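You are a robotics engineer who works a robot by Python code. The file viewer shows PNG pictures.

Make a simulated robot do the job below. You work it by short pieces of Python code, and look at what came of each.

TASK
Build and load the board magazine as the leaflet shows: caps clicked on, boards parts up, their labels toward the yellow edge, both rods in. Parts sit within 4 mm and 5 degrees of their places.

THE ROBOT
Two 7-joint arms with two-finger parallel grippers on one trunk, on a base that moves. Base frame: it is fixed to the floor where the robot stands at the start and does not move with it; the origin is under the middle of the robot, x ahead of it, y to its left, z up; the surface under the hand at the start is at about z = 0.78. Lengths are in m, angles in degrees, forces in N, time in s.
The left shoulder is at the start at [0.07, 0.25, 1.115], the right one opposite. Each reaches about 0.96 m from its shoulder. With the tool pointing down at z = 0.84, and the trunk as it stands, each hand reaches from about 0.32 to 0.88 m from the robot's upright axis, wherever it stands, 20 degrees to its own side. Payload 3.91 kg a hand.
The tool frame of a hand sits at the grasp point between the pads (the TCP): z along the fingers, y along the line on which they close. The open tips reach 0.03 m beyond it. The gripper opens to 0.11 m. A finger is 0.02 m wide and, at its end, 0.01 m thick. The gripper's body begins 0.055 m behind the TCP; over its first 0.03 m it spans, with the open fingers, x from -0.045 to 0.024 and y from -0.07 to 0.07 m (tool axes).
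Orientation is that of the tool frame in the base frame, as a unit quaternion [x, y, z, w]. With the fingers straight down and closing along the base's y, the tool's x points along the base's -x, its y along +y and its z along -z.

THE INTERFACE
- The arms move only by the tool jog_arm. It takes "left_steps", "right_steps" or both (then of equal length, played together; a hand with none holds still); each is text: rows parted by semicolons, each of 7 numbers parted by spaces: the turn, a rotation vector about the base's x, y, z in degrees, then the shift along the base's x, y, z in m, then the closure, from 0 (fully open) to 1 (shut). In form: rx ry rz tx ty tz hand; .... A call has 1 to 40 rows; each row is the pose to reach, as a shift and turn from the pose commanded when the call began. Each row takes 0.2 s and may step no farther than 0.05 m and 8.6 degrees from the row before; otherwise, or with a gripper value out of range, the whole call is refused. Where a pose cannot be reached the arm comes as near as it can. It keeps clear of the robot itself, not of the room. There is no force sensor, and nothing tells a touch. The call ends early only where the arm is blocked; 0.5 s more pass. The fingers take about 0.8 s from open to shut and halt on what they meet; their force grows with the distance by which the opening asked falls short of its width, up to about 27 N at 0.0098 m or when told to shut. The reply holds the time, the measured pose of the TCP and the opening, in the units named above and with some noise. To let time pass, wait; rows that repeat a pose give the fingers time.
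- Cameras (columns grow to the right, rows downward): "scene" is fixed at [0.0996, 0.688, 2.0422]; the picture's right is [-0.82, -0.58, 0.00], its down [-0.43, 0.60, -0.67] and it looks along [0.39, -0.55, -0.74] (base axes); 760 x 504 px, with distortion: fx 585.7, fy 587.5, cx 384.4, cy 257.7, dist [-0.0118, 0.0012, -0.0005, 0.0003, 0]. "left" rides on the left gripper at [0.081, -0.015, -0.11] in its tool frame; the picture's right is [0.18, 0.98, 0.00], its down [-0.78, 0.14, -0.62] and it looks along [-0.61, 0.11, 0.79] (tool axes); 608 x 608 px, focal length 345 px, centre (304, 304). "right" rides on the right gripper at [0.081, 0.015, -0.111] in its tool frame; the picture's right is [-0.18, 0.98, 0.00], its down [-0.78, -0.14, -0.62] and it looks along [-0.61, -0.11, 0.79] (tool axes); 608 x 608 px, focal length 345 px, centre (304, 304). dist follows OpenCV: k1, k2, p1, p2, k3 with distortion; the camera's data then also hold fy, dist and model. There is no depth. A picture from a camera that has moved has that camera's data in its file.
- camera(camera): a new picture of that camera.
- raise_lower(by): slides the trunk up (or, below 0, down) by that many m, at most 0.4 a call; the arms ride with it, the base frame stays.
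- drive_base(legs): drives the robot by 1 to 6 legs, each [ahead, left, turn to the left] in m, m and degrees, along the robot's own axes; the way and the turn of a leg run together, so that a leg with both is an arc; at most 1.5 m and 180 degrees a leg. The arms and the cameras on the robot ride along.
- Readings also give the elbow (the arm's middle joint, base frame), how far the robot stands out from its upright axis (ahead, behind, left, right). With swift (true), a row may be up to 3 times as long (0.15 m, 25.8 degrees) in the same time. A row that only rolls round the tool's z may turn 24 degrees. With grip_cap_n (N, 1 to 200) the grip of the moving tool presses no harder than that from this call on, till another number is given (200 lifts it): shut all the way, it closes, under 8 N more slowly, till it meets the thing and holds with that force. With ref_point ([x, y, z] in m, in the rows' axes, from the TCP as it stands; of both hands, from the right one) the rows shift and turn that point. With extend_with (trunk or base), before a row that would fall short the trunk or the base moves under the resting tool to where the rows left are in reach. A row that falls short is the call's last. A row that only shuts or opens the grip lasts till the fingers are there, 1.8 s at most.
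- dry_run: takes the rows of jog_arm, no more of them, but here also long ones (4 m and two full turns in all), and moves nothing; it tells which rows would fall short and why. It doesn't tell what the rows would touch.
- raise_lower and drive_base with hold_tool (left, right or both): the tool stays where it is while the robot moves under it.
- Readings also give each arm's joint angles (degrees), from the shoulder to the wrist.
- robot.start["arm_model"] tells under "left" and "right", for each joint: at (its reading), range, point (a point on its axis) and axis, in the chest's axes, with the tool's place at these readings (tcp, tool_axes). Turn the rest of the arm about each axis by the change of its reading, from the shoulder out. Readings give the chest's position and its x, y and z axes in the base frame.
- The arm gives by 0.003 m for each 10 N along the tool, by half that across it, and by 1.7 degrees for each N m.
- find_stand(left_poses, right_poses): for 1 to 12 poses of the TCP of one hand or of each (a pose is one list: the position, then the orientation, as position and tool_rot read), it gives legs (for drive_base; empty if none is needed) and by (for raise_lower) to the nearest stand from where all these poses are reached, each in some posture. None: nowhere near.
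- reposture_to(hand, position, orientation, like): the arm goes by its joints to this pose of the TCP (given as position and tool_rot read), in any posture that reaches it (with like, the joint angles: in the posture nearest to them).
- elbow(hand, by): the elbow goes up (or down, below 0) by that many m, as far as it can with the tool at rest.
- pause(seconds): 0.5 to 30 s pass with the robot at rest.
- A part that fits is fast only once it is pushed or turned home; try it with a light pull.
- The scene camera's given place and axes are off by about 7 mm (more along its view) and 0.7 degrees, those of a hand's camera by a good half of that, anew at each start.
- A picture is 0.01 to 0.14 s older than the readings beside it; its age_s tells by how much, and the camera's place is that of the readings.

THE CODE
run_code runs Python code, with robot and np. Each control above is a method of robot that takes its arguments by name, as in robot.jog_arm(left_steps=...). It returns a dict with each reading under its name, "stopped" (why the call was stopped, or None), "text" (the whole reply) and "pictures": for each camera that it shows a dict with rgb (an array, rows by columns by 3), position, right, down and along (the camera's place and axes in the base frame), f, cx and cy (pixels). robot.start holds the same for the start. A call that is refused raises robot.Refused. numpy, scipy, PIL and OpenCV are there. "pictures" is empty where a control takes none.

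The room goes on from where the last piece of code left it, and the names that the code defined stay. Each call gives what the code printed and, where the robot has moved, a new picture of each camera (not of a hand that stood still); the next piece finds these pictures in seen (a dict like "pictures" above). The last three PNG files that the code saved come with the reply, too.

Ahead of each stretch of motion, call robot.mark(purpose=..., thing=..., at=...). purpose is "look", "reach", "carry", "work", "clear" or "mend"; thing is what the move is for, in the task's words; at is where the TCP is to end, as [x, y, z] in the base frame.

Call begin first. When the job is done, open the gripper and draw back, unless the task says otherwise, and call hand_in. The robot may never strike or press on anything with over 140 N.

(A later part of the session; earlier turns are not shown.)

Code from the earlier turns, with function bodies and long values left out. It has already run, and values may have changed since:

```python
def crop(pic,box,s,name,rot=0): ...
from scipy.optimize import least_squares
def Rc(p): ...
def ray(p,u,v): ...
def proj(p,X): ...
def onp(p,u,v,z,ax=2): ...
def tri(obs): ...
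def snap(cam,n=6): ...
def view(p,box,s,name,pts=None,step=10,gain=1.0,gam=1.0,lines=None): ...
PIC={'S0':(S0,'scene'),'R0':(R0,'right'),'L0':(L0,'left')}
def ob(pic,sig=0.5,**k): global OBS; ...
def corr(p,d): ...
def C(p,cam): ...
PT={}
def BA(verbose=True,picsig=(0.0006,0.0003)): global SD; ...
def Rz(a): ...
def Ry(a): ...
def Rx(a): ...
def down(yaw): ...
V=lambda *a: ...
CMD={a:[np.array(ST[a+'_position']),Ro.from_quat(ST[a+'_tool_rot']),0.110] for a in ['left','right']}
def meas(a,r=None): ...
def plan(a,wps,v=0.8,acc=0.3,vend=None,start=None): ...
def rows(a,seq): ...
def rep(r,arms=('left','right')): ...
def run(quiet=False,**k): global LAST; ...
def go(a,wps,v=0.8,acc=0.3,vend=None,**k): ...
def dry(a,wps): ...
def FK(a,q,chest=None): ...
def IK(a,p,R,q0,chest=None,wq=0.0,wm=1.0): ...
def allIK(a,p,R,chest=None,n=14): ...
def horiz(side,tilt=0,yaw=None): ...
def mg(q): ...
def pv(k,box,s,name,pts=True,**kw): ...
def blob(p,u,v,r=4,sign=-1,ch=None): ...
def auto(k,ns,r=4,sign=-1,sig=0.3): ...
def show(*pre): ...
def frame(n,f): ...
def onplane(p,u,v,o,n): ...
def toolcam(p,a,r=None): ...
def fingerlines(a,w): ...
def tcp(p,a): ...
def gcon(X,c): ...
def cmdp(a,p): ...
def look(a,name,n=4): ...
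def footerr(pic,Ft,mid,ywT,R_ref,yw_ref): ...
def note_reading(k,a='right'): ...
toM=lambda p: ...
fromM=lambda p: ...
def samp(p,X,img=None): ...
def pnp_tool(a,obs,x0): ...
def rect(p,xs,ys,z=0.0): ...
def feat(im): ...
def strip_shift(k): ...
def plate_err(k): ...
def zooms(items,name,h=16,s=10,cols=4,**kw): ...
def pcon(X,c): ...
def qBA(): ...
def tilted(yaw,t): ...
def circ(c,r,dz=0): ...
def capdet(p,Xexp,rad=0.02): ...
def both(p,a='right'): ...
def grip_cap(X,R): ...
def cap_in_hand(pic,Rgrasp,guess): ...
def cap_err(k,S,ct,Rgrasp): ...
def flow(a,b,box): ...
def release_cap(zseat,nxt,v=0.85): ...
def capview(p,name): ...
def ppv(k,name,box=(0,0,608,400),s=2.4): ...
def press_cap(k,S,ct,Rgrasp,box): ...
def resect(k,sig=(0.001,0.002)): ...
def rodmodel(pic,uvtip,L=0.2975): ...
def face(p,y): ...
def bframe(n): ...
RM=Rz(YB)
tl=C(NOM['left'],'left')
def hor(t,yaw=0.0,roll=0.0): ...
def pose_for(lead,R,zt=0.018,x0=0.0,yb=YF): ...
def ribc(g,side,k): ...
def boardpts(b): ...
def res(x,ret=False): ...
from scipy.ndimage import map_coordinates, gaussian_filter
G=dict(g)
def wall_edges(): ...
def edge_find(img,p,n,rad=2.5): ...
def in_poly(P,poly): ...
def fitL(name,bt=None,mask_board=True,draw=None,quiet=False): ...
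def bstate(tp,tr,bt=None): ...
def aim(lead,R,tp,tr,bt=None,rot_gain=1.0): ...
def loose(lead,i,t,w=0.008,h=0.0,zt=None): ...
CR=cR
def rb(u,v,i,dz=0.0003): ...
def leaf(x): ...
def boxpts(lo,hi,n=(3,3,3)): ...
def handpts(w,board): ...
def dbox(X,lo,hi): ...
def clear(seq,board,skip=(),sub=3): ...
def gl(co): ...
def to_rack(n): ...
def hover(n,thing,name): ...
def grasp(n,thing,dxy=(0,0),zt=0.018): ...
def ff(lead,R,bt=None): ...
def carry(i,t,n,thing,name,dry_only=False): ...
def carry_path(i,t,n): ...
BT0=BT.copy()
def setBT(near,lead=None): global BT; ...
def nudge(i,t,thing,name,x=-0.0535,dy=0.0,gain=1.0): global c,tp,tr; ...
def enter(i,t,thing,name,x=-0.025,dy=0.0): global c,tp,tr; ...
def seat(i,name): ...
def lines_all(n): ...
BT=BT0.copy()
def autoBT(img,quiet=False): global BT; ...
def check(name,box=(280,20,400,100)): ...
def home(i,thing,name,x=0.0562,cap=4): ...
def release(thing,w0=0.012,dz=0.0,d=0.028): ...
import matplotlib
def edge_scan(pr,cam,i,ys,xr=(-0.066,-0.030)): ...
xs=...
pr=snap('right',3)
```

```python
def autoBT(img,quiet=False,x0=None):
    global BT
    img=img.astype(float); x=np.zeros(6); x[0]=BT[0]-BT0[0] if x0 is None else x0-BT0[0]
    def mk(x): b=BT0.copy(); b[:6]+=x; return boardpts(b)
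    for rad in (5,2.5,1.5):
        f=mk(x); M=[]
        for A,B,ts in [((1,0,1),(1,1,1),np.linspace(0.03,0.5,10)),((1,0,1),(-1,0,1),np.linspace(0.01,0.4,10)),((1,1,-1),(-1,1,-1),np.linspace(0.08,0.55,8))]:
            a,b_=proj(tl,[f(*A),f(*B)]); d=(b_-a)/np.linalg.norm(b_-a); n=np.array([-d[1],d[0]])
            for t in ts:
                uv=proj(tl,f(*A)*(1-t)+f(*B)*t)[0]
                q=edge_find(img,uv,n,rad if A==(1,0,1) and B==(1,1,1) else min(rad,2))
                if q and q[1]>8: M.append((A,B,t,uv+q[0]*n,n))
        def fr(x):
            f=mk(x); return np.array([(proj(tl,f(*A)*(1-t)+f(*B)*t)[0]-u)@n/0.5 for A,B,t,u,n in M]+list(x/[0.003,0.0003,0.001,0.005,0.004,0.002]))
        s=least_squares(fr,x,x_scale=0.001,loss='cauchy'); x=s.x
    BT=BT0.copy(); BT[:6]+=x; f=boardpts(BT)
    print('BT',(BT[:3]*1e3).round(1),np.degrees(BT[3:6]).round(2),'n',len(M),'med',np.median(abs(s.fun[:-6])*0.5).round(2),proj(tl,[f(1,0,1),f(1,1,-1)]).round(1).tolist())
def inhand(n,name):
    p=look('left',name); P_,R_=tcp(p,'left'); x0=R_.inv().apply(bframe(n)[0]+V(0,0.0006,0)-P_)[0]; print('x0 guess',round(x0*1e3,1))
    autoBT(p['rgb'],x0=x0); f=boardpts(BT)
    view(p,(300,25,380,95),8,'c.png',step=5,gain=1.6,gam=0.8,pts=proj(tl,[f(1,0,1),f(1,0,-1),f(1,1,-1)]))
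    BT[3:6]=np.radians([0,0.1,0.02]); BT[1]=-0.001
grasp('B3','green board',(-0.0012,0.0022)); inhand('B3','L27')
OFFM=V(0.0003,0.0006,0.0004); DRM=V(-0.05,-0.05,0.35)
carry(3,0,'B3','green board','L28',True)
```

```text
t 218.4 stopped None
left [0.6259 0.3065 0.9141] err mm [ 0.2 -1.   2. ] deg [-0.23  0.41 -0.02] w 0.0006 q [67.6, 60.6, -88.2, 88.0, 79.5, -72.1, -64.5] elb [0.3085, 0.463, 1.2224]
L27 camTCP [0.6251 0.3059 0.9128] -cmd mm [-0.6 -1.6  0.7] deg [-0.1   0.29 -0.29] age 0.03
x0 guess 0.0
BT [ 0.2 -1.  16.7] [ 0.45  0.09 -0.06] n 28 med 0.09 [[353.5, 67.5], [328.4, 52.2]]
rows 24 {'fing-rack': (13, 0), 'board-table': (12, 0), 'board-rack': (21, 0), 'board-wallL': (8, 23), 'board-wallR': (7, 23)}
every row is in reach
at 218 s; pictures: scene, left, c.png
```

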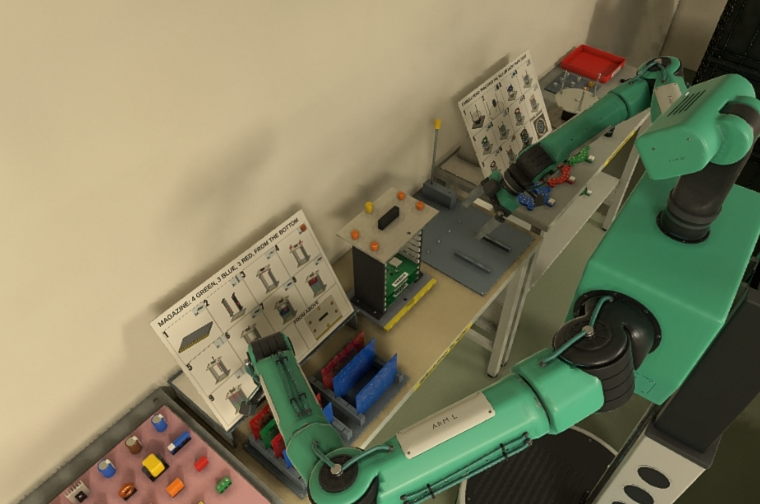

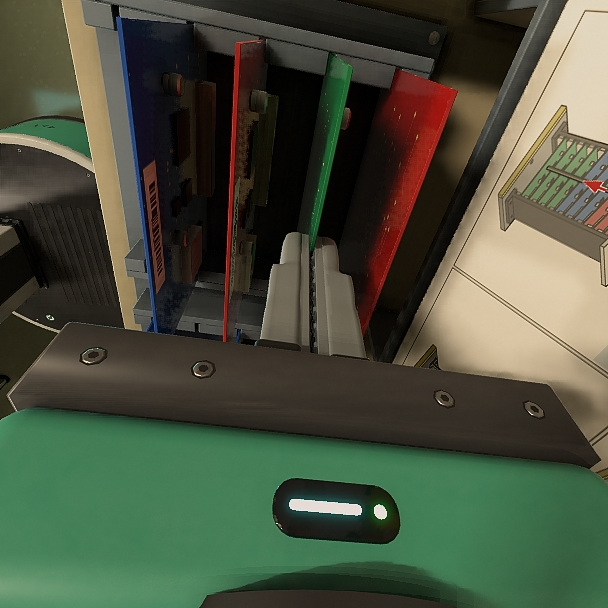

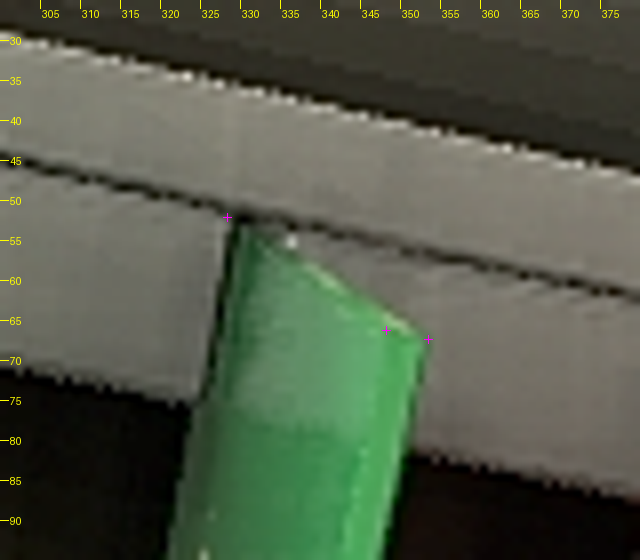

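```python
def set_zt(name):
    z=(tcp(PIC[name][0],'left')[0][2]+meas('left')[0][2])/2; BT0[2]=BT[2]=z-0.8953; print('zt',round(BT[2]*1e3,1))
set_zt('L27')
c,tp,tr=carry(3,0,'B3','green board','L28')
pr=snap('right',3); view(pr,(260,40,560,260),4,'b.png',step=10)
```

```text
zt 18.1
rows 24 {'fing-rack': (13, 0), 'board-table': (12, 0), 'board-rack': (21, 0), 'board-wallL': (9, 23), 'board-wallR': (8, 23)}
t 224.4 stopped None
left [ 0.5031 -0.1548  0.89  ] err mm [ 1.8 -0.5  0.6] deg [-0.04  0.28 -0.02] w 0.0005 q [39.3, 15.4, -105.7, 99.1, -53.6, -95.3, 14.5] elb [0.3525, 0.2064, 0.9989]
L28 camTCP [ 0.5032 -0.1554  0.8888] -cmd mm [ 1.9 -1.1 -0.6] deg [0.16 0.31 0.03] age 0.04
BT [ 0.3 -0.9 18. ] [0.07 0.11 0.04] n 28 med 0.08 [[353.9, 66.9], [330.0, 52.2]]
L28 n 174 med res 0.14 e [-0.22  0.04 -0.11] [ 0.3  0.3 -0.2] tcp-cmd(M) mm [ 1.4 -1.4 -0.1] deg [ 0.03  0.31 -0.2 ]
lead mid [-56.5  -0.3  93.9] left-right dx,dz [-0.4  0. ]
label mid [-166.4   -0.7   94.5] left-right dx,dz [-0.4  0. ]
at 224 s; pictures: scene, left, a.png, b.png
```

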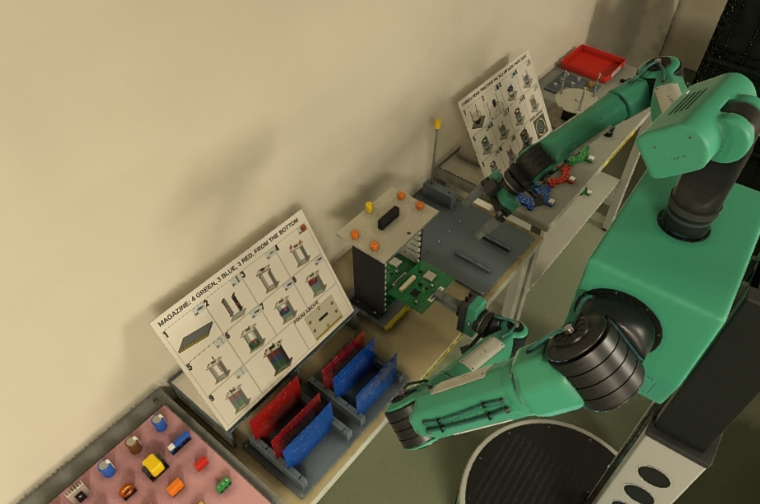

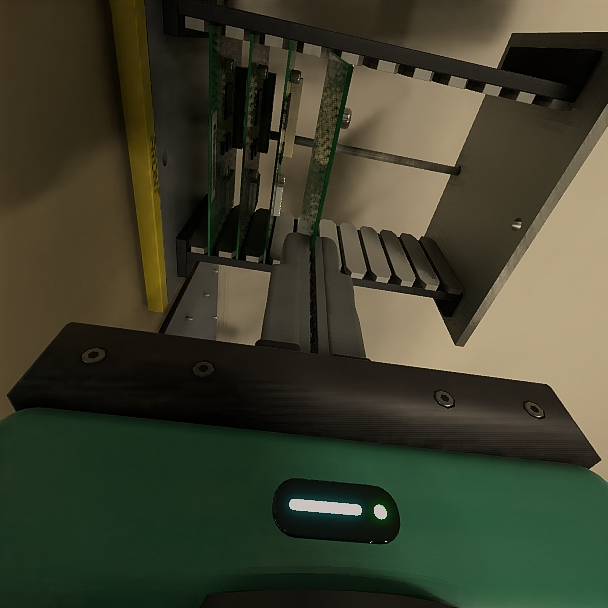

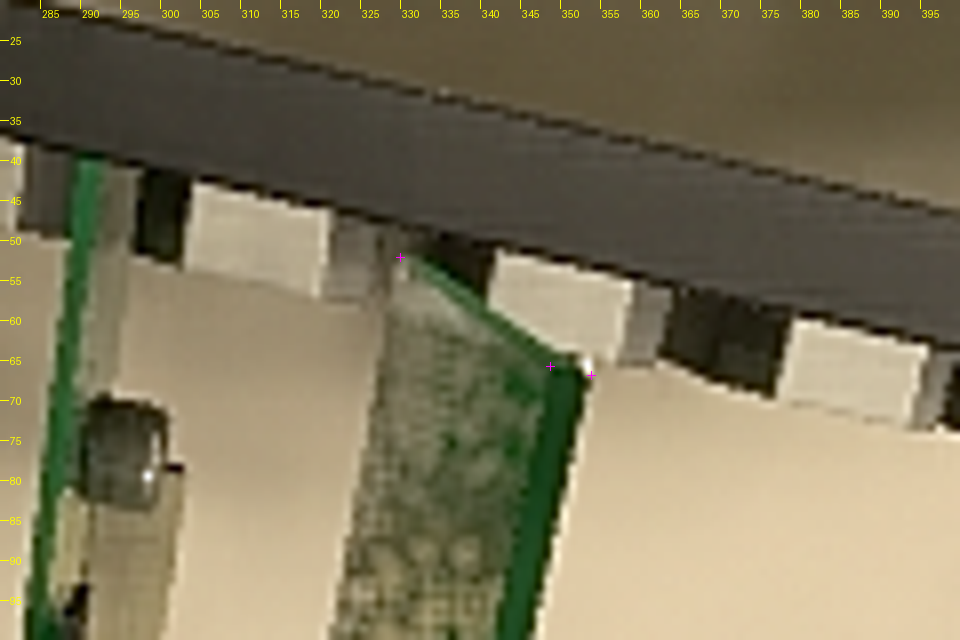

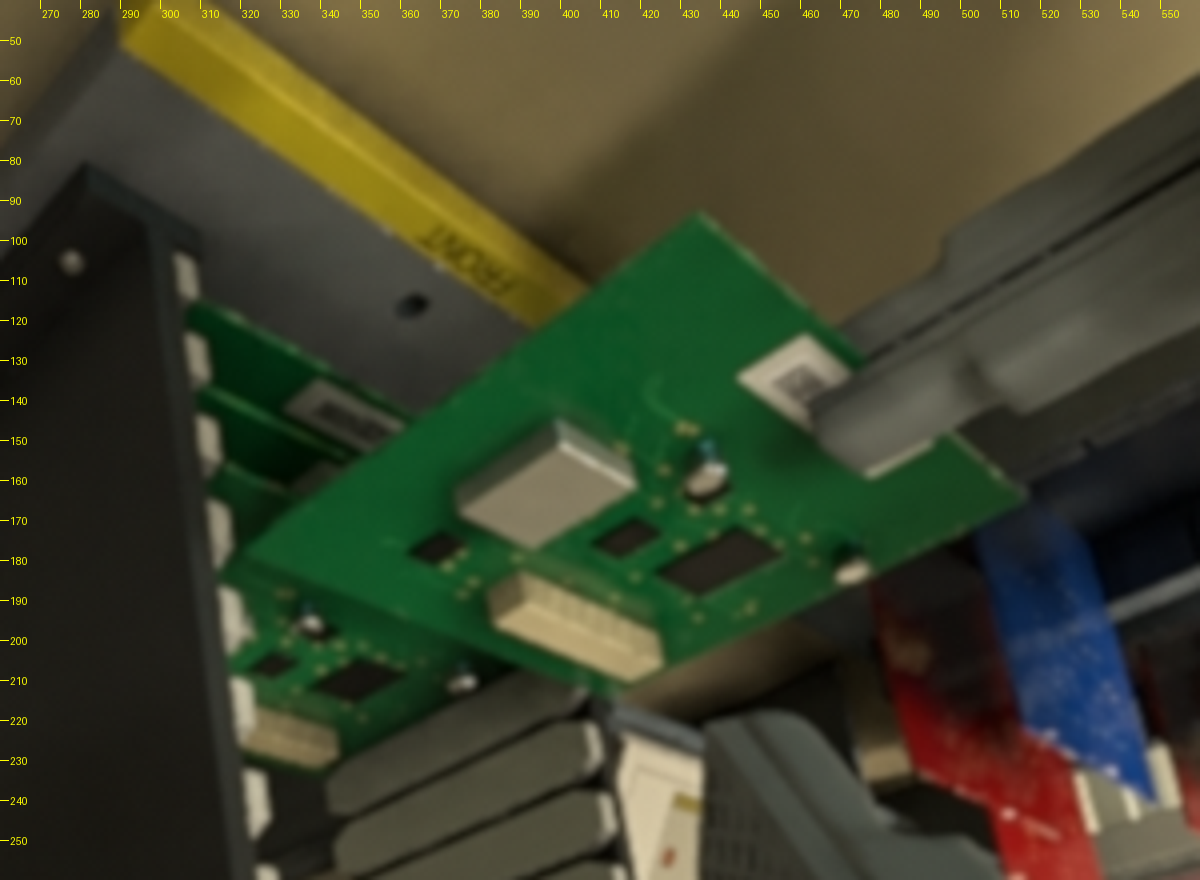

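```python
def state():
    f=boardpts(BT); return toM(tp+tr.apply(f(0,1,0)))-[0,G['yc'],0], toM(tp+tr.apply(f(1,1,0)))[0]-toM(tp+tr.apply(f(-1,1,0)))[0]
enter(3,0,'green board','L29',x=-0.0455,dy=0.0005)
L,sk=state(); print(L,sk)
if L[0]>-0.0478 and abs(sk)<0.002 and abs(L[1])<0.0015 and abs(np.degrees(BT[4]))<0.4:
    home(3,'green board','L30',x=0.056,cap=5)
```

```text
step mm [11.   1.2 -0.6]
t 225.5 stopped None
left [ 0.5128 -0.1535  0.8872] err mm [ 0.5  0.2 -1.6] deg [-0.04  0.06  0.43] w 0.0005 q [40.2, 15.2, -106.2, 97.7, -53.1, -95.0, 15.8] elb [0.3606, 0.206, 1.0026]
L29 camTCP [ 0.5107 -0.1542  0.8874] -cmd mm [-1.6 -0.5 -1.4] deg [0.03 0.06 0.49] age 0.029
BT [ 0.3 -0.9 17.9] [-0.06  0.29  0.05] n 28 med 0.1 [[354.1, 67.1], [330.7, 51.7]]
L29 n 173 med res 0.14 e [0.05 0.02 0.07] [-0.7  1.1  0.1] tcp-cmd(M) mm [-2.1 -1.5 -2. ] deg [0.07 0.01 0.55]
lead mid [-49.    2.2  93. ] left-right dx,dz [-2.2  0.1]
label mid [-158.8    0.6   92.3] left-right dx,dz [-2.2  0.1]
[-0.049   0.0022  0.093 ] -0.002183886052144257
at 226 s; pictures: scene, left, a.png
```

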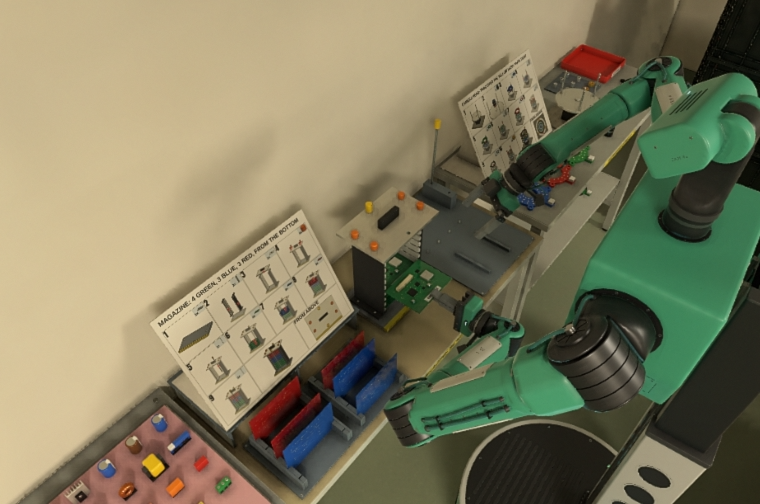

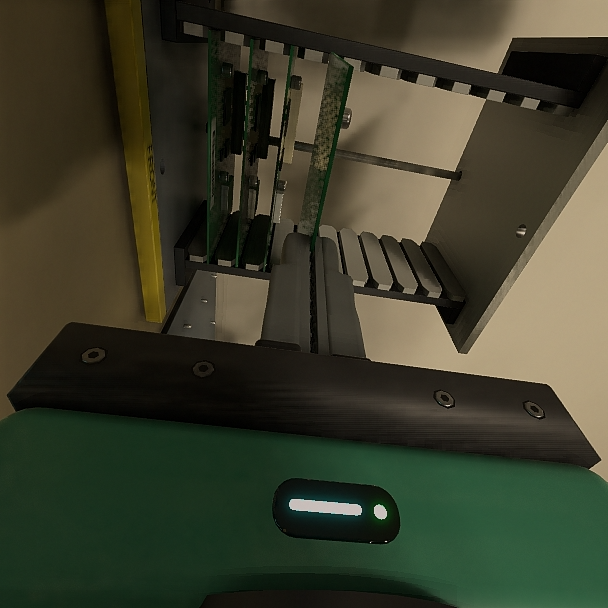

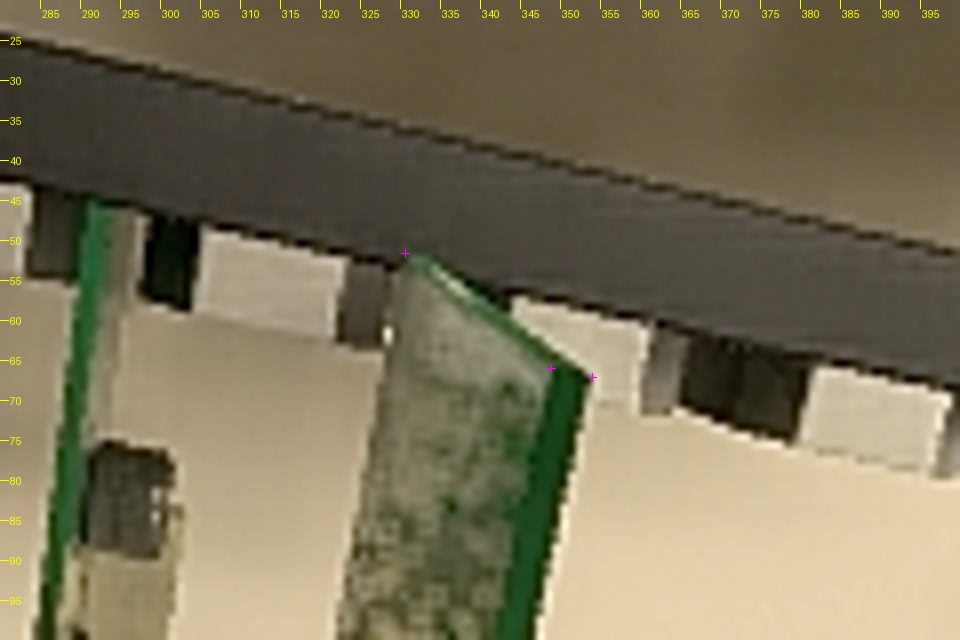

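```python
p,R,w=CMD['left']; q=p+RM.apply([-0.002,-0.002,0.0008])
robot.mark(purpose='mend',thing='green board',at=q.tolist())
go('left',[(q,R,None)],v=0.1,acc=0.05)
c,tp,tr=check('L30'); print(state())
pr=snap('right',3); view(pr,(270,60,430,260),6,'b.png',step=5,gain=1.4,gam=0.8,pts=proj(CR,[PT['bh_n'],PT['bp_nr']]+[fromM(x) for k in range(7) for x in ribc(G,-1,k)]))
```

```text
t 226.5 stopped None
left [ 0.5121 -0.1555  0.8893] err mm [ 1.9  0.1 -0.3] deg [-0.04  0.17  0.32] w 0.0005 q [40.2, 15.1, -106.0, 98.1, -53.1, -95.1, 15.4] elb [0.3606, 0.206, 1.0026]
L30 camTCP [ 0.512  -0.1552  0.8883] -cmd mm [ 1.8  0.3 -1.4] deg [0.12 0.1  0.32] age 0.016
BT [ 0.3 -0.9 17.9] [0.13 0.2  0.03] n 27 med 0.05 [[353.9, 67.1], [329.9, 51.8]]
L30 n 174 med res 0.15 e [ 0.18  0.18 -0.03] [-0.   2.9 -0.4] tcp-cmd(M) mm [-0.1 -1.2 -0.7] deg [-0.01  0.01  0.52]
lead mid [-49.    0.4  94.7] left-right dx,dz [-1.9 -0.1]
label mid [-158.9   -1.1   94.4] left-right dx,dz [-1.9 -0.1]
(array([-0.049 ,  0.0004,  0.0947]), np.float64(-0.0018882765098935522))
at 226 s; pictures: scene, a.png, b.png
```

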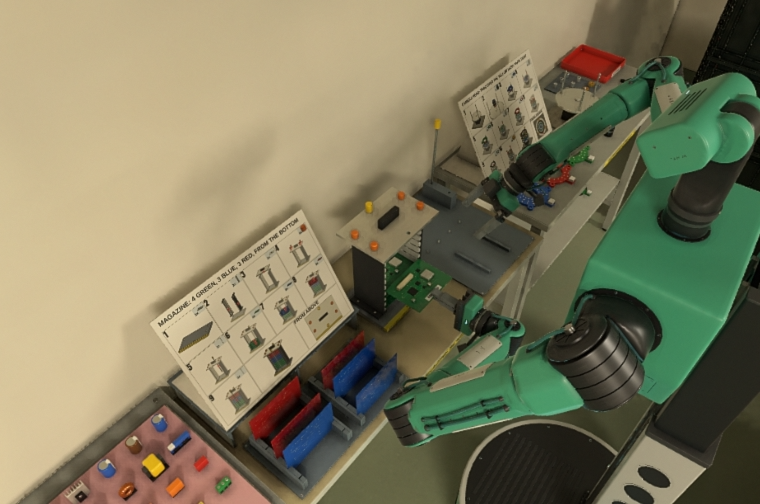

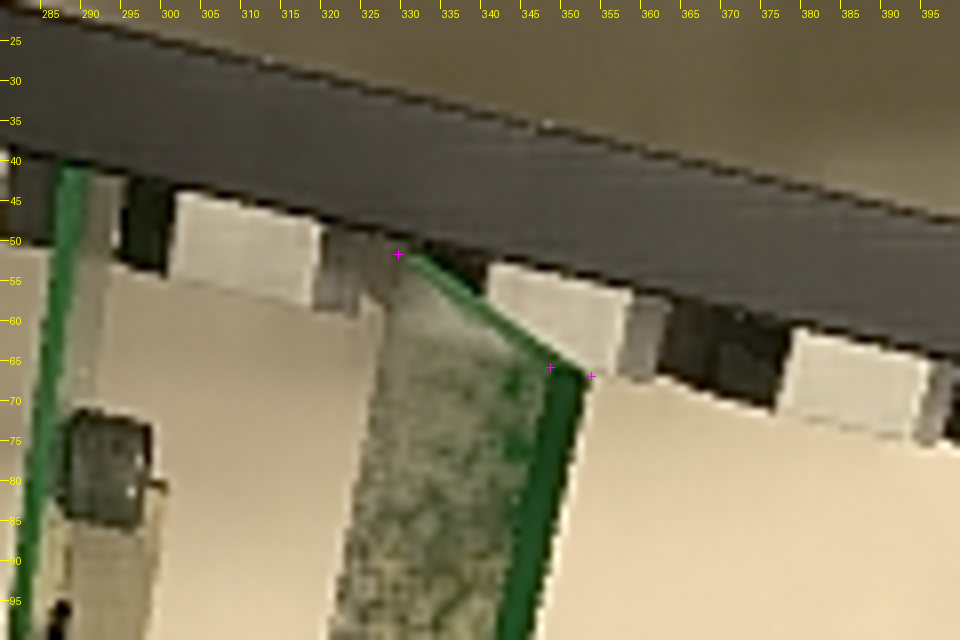

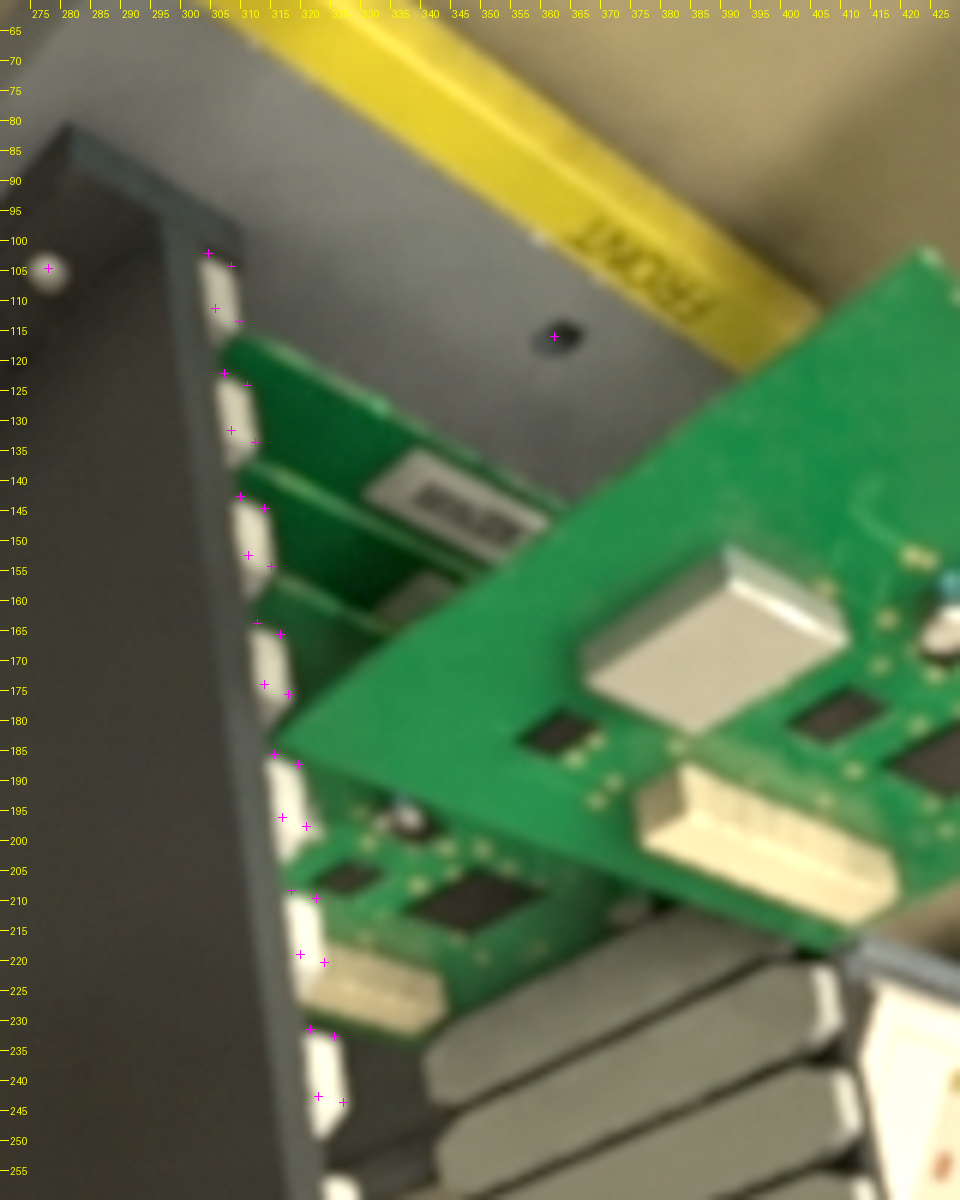

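```python
p,R,w=CMD['left']; q=p+RM.apply([0.0065,0.0002,-0.0003])
robot.mark(purpose='carry',thing='green board',at=ff([0.056,0,G['z0']+0.066],hor(0))[0].tolist())
go('left',[(q,R,None)],v=0.1,acc=0.05)
c,tp,tr=check('L31'); print(state())
pr=snap('right',3); view(pr,(270,60,430,260),6,'b.png',step=5,gain=1.4,gam=0.8)
```

```text
t 227.5 stopped None
left [ 0.5171 -0.1549  0.8887] err mm [ 0.4  0.8 -0.6] deg [0.02 0.12 0.26] w 0.0005 q [40.4, 15.1, -105.7, 97.4, -52.9, -94.3, 15.8] elb [0.3598, 0.2068, 1.0026]
L31 camTCP [ 0.5173 -0.1562  0.888 ] -cmd mm [ 0.6 -0.5 -1.3] deg [0.02 0.01 0.25] age 0.038
BT [ 0.3 -0.9 17.9] [0.07 0.3  0.04] n 28 med 0.13 [[354.0, 67.2], [330.2, 51.5]]
L31 n 172 med res 0.18 e [0.17 0.04 0.05] [-0.6  1.3 -0.8] tcp-cmd(M) mm [-0.6 -0.8 -1.8] deg [ 0.03 -0.02  0.43]
lead mid [-43.1   0.9  93.4] left-right dx,dz [-1.9  0. ]
label mid [-152.9   -0.5   93. ] left-right dx,dz [-1.9  0. ]
(array([-0.0431,  0.0009,  0.0934]), np.float64(-0.0019138023226484904))
at 228 s; pictures: scene, left, a.png, b.png
```

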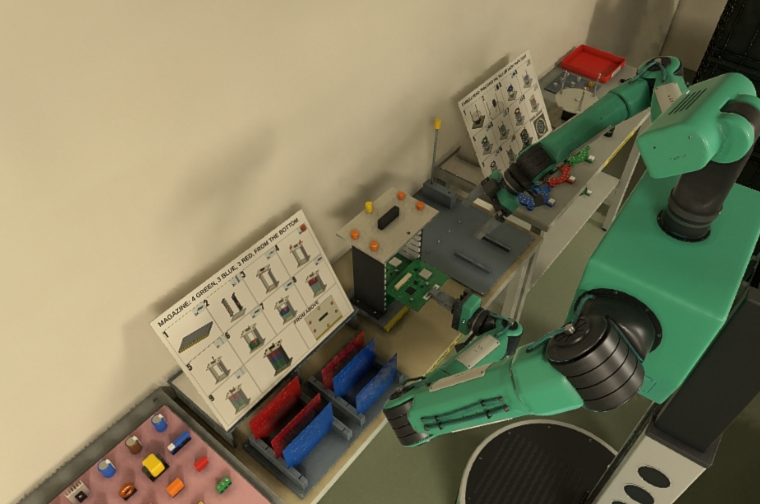

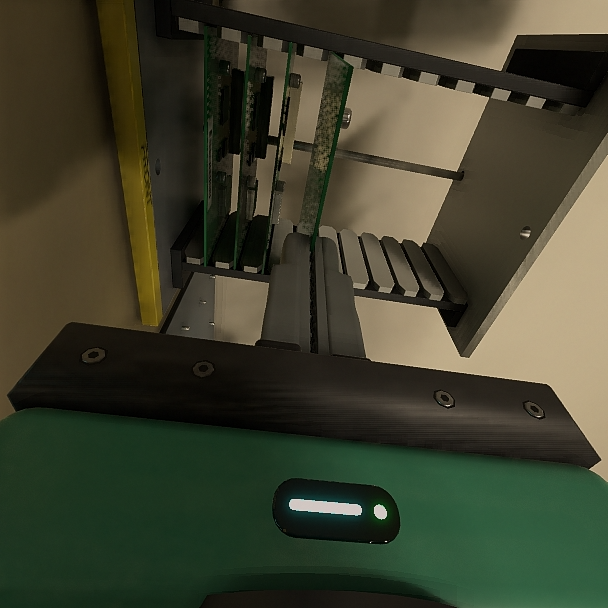

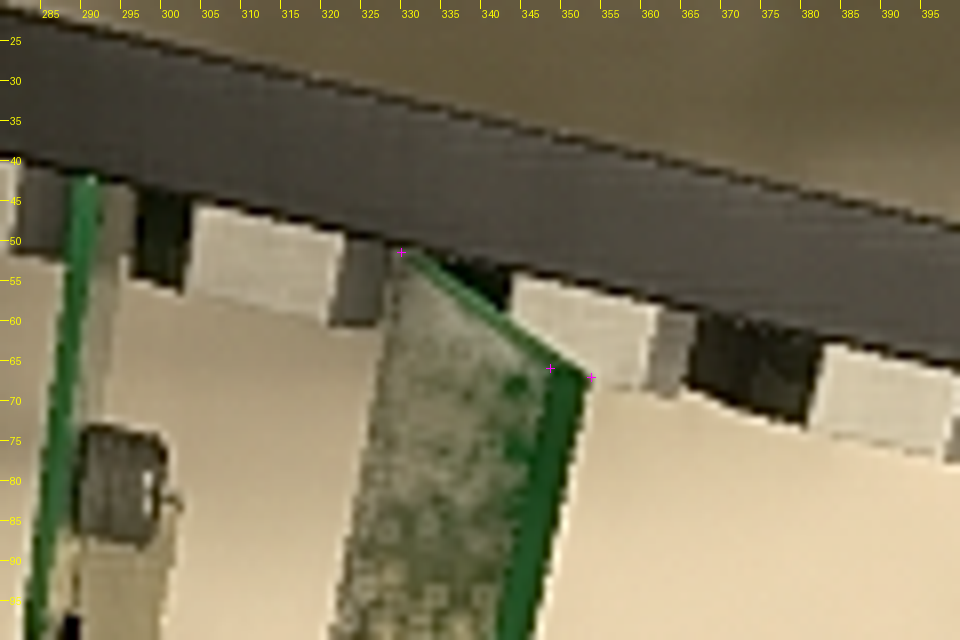

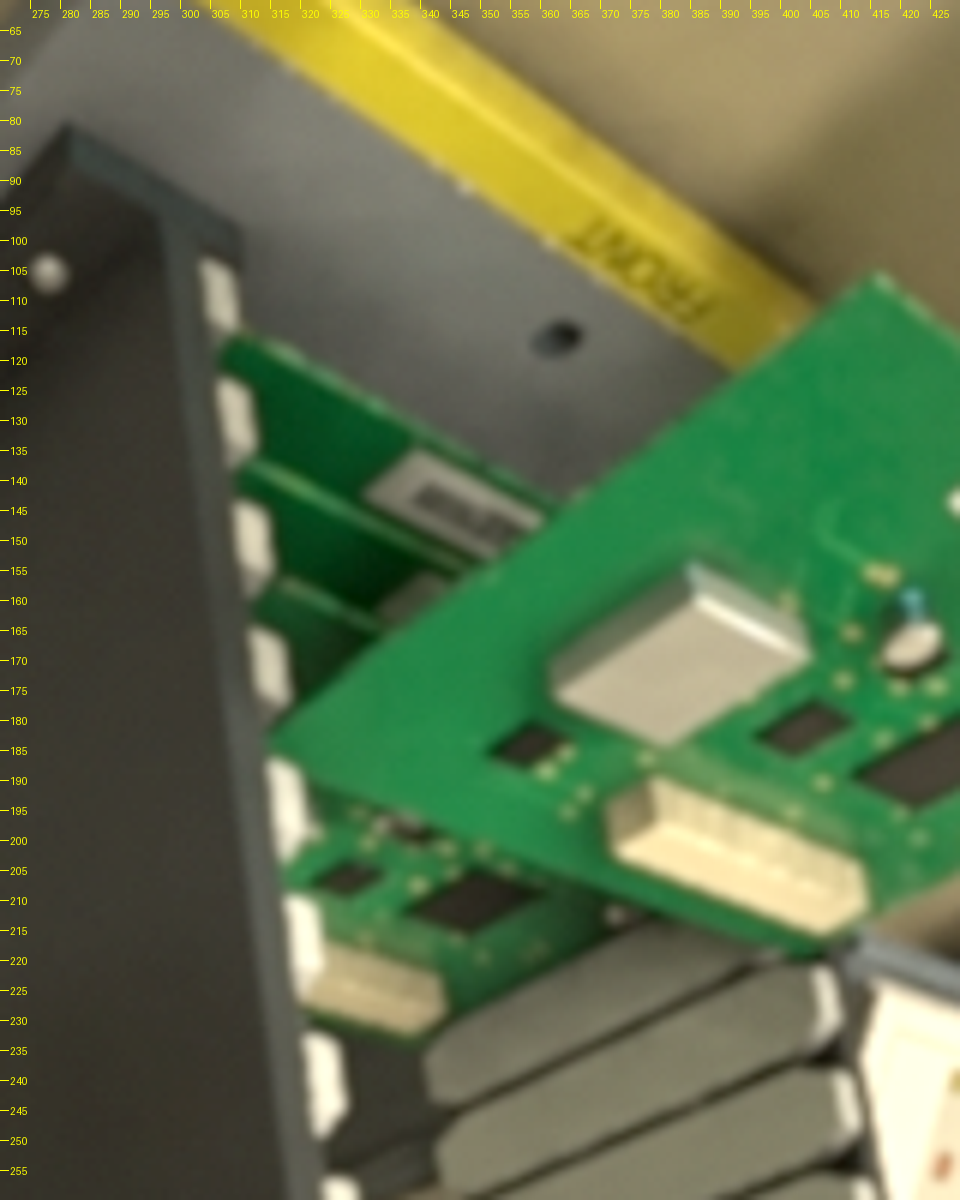

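```python
def ribc(g,side,k):
    z=g['z0']-0.011+0.022*k; h=g['hf']/2; yw=g['yc']+side*g['yi']; yr=g['yc']+side*g['yr']; x=g['xf']+(g.get('dxL',0) if side==1 else 0)
    return np.array([[x,yw,z-h],[x,yw,z+h],[x,yr,z+h],[x,yr,z-h]])
G['dxL']=0.001; EL0=np.array([*np.radians([-0.2,0.02,-0.03]),0,0,0])
c,tp,tr=fitL('L31'); bstate(tp,tr)
HOFF=V(0.0005,0.0005,0.0009)
def home(i,thing,name,x=0.0558,cap=5):
    global OFFM
    z=G['z0']+0.022*i; keep=OFFM; OFFM=HOFF; P,R=ff([x,0,z-0.0002],hor(0)); OFFM=keep
    print('step mm',(RM.inv().apply(P-CMD['left'][0])*1e3).round(1),(R*CMD['left'][1].inv()).as_rotvec(degrees=True).round(2))
    robot.mark(purpose='carry',thing=thing,at=P.tolist())
    run(left=plan('left',[(P,R,None)],v=0.4,acc=0.12,vend=0.08),grip_cap_n=cap)
    seat(i,name)
    autoBT(PIC[name][0]['rgb']); c_,tp_,tr_=fitL(name); bstate(tp_,tr_)
BT[3:6]=np.radians([0.05,0.1,0.03])
home(3,'green board','L32')
```

```text
L31 n 173 med res 0.18 e [-0.18 -0.01 -0.  ] [-0.3 -0.4 -0.9] tcp-cmd(M) mm [-0.2 -0.  -1.8] deg [ 0.03 -0.01  0.08]
lead mid [-42.6   0.9  93.4] left-right dx,dz [-1.  0.]
label mid [-152.5    0.1   93. ] left-right dx,dz [-1.  0.]
step mm [98.7  0.4  0.3] [-0.01  0.19  0.23]
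t 229.9 stopped None
left [ 0.6142 -0.1629  0.8886] err mm [-1.1 -1.9 -1. ] deg [ 0.03  0.04 -0.08] w 0.0005 q [45.8, 13.0, -101.6, 87.0, -47.1, -84.1, 19.7] elb [0.3907, 0.1939, 1.0262]
L32 camTCP [ 0.6143 -0.1639  0.8877] -cmd mm [-1.  -2.8 -1.9] deg [ 0.17 -0.07 -0.03] age 0.015
BT [-0.3 -0.9 17.9] [0.1  0.01 0.04] n 27 med 0.16 [[353.5, 69.1], [329.6, 53.8]]
L32 n 73 med res 0.25 e [-0.18  0.04 -0.04] [ 1.1 -1.2 -0.2] tcp-cmd(M) mm [-0.5 -2.  -0.9] deg [ 0.12 -0.09 -0.21]
lead mid [55.8 -1.9 94.4] left-right dx,dz [-0.1  0.2]
label mid [-54.1  -1.9  94.2] left-right dx,dz [-0.1  0.2]
at 230 s; pictures: scene, left, a.png, b.png
```

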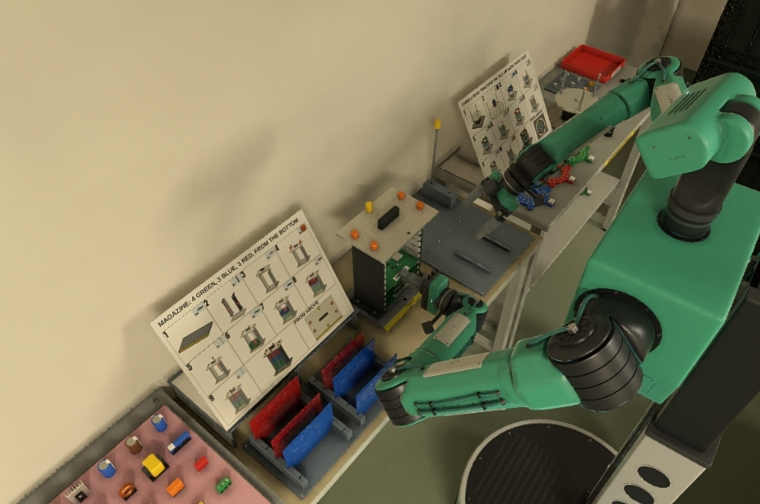

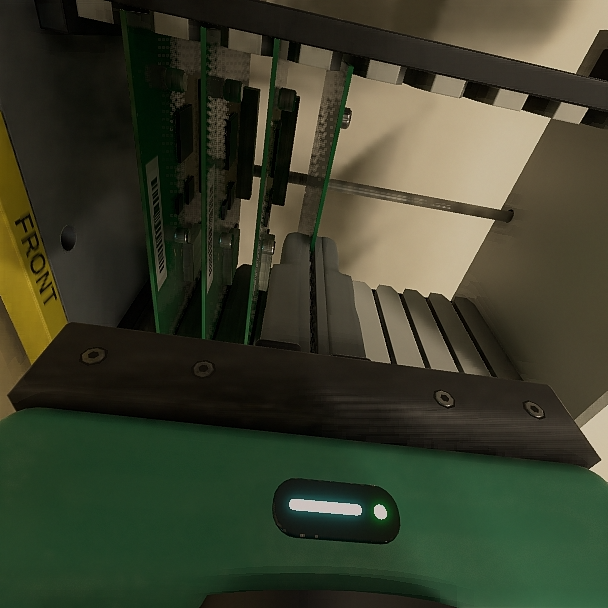

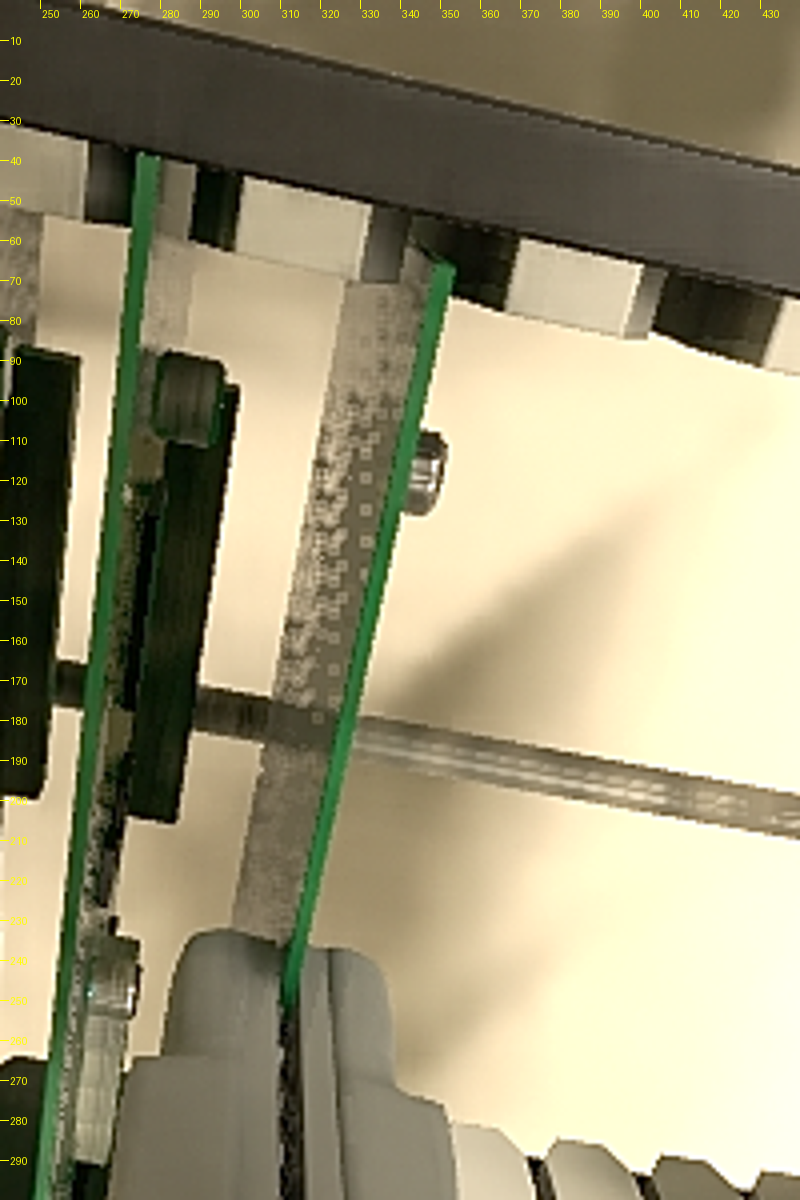

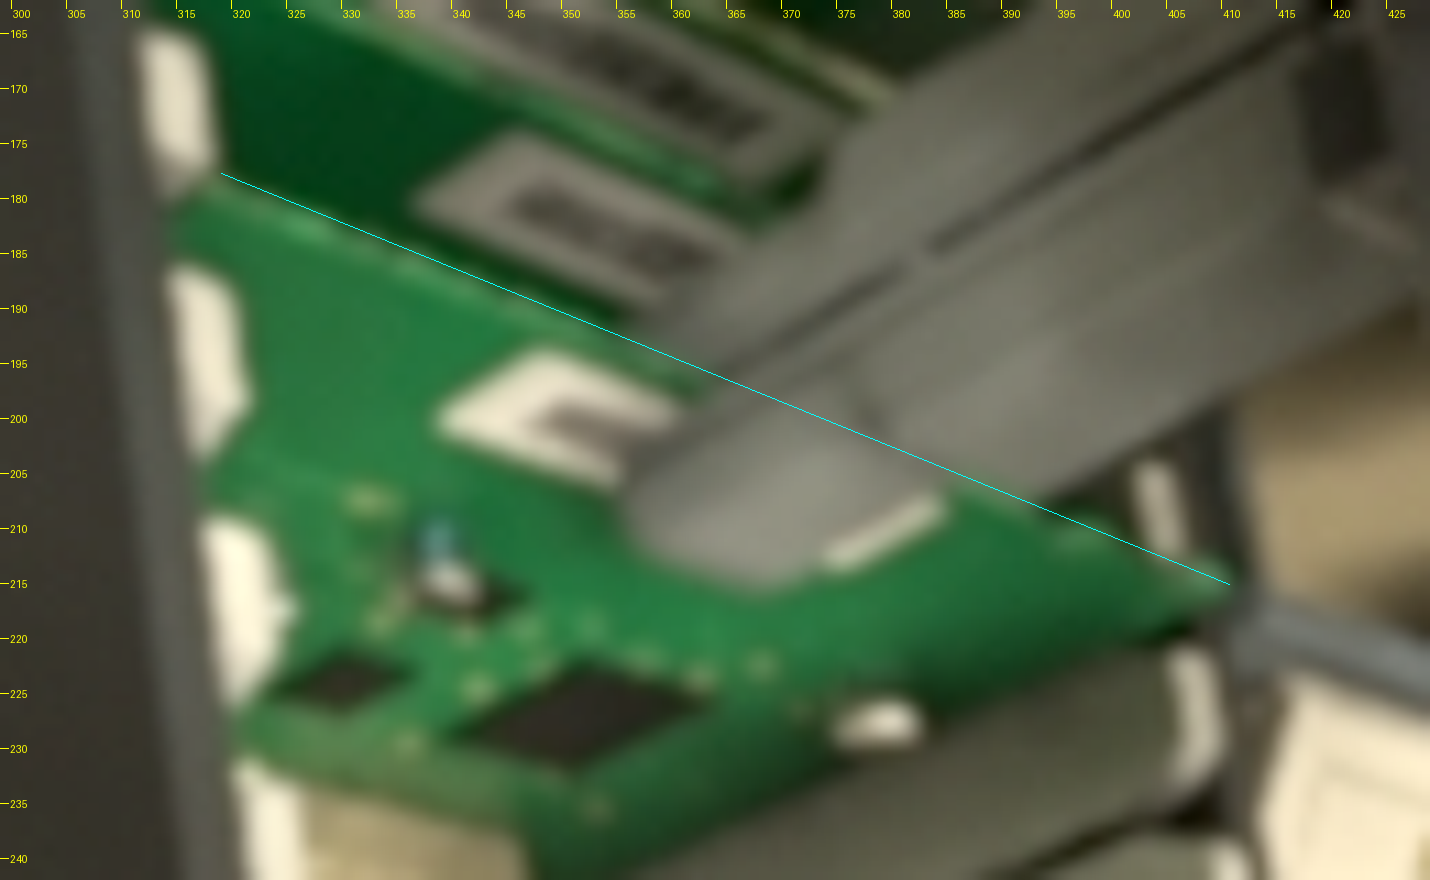

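```python
def shelf(n):
    pr=snap('right',3); Ls=lines_all(n); v1=int(Ls[-1][1][1])+25
    view(pr,(285,100,435,v1),min(8,1200/(v1-100)),'b.png',step=10,gain=1.2,gam=0.9,lines=Ls)
release('green board')
c=hover('A0','blue board','L33'); shelf(4)
```

```text
rows 17 {'fing-rack': (15, 16)}
t 235.2 stopped None
left [0.5122 0.1225 0.9396] err mm [-2.1  0.4  0.4] deg [-0.17 -0.16 -0.1 ] w 0.0218 q [57.5, 55.2, -78.9, 117.4, 66.2, -84.0, -31.8] elb [0.3198, 0.4377, 1.1731]
L33 camTCP [0.5121 0.1231 0.9382] -cmd mm [-2.3  1.1 -0.9] deg [-0.15 -0.19 -0.29] age 0.039
at 235 s; pictures: scene, left, a.png, b.png
```

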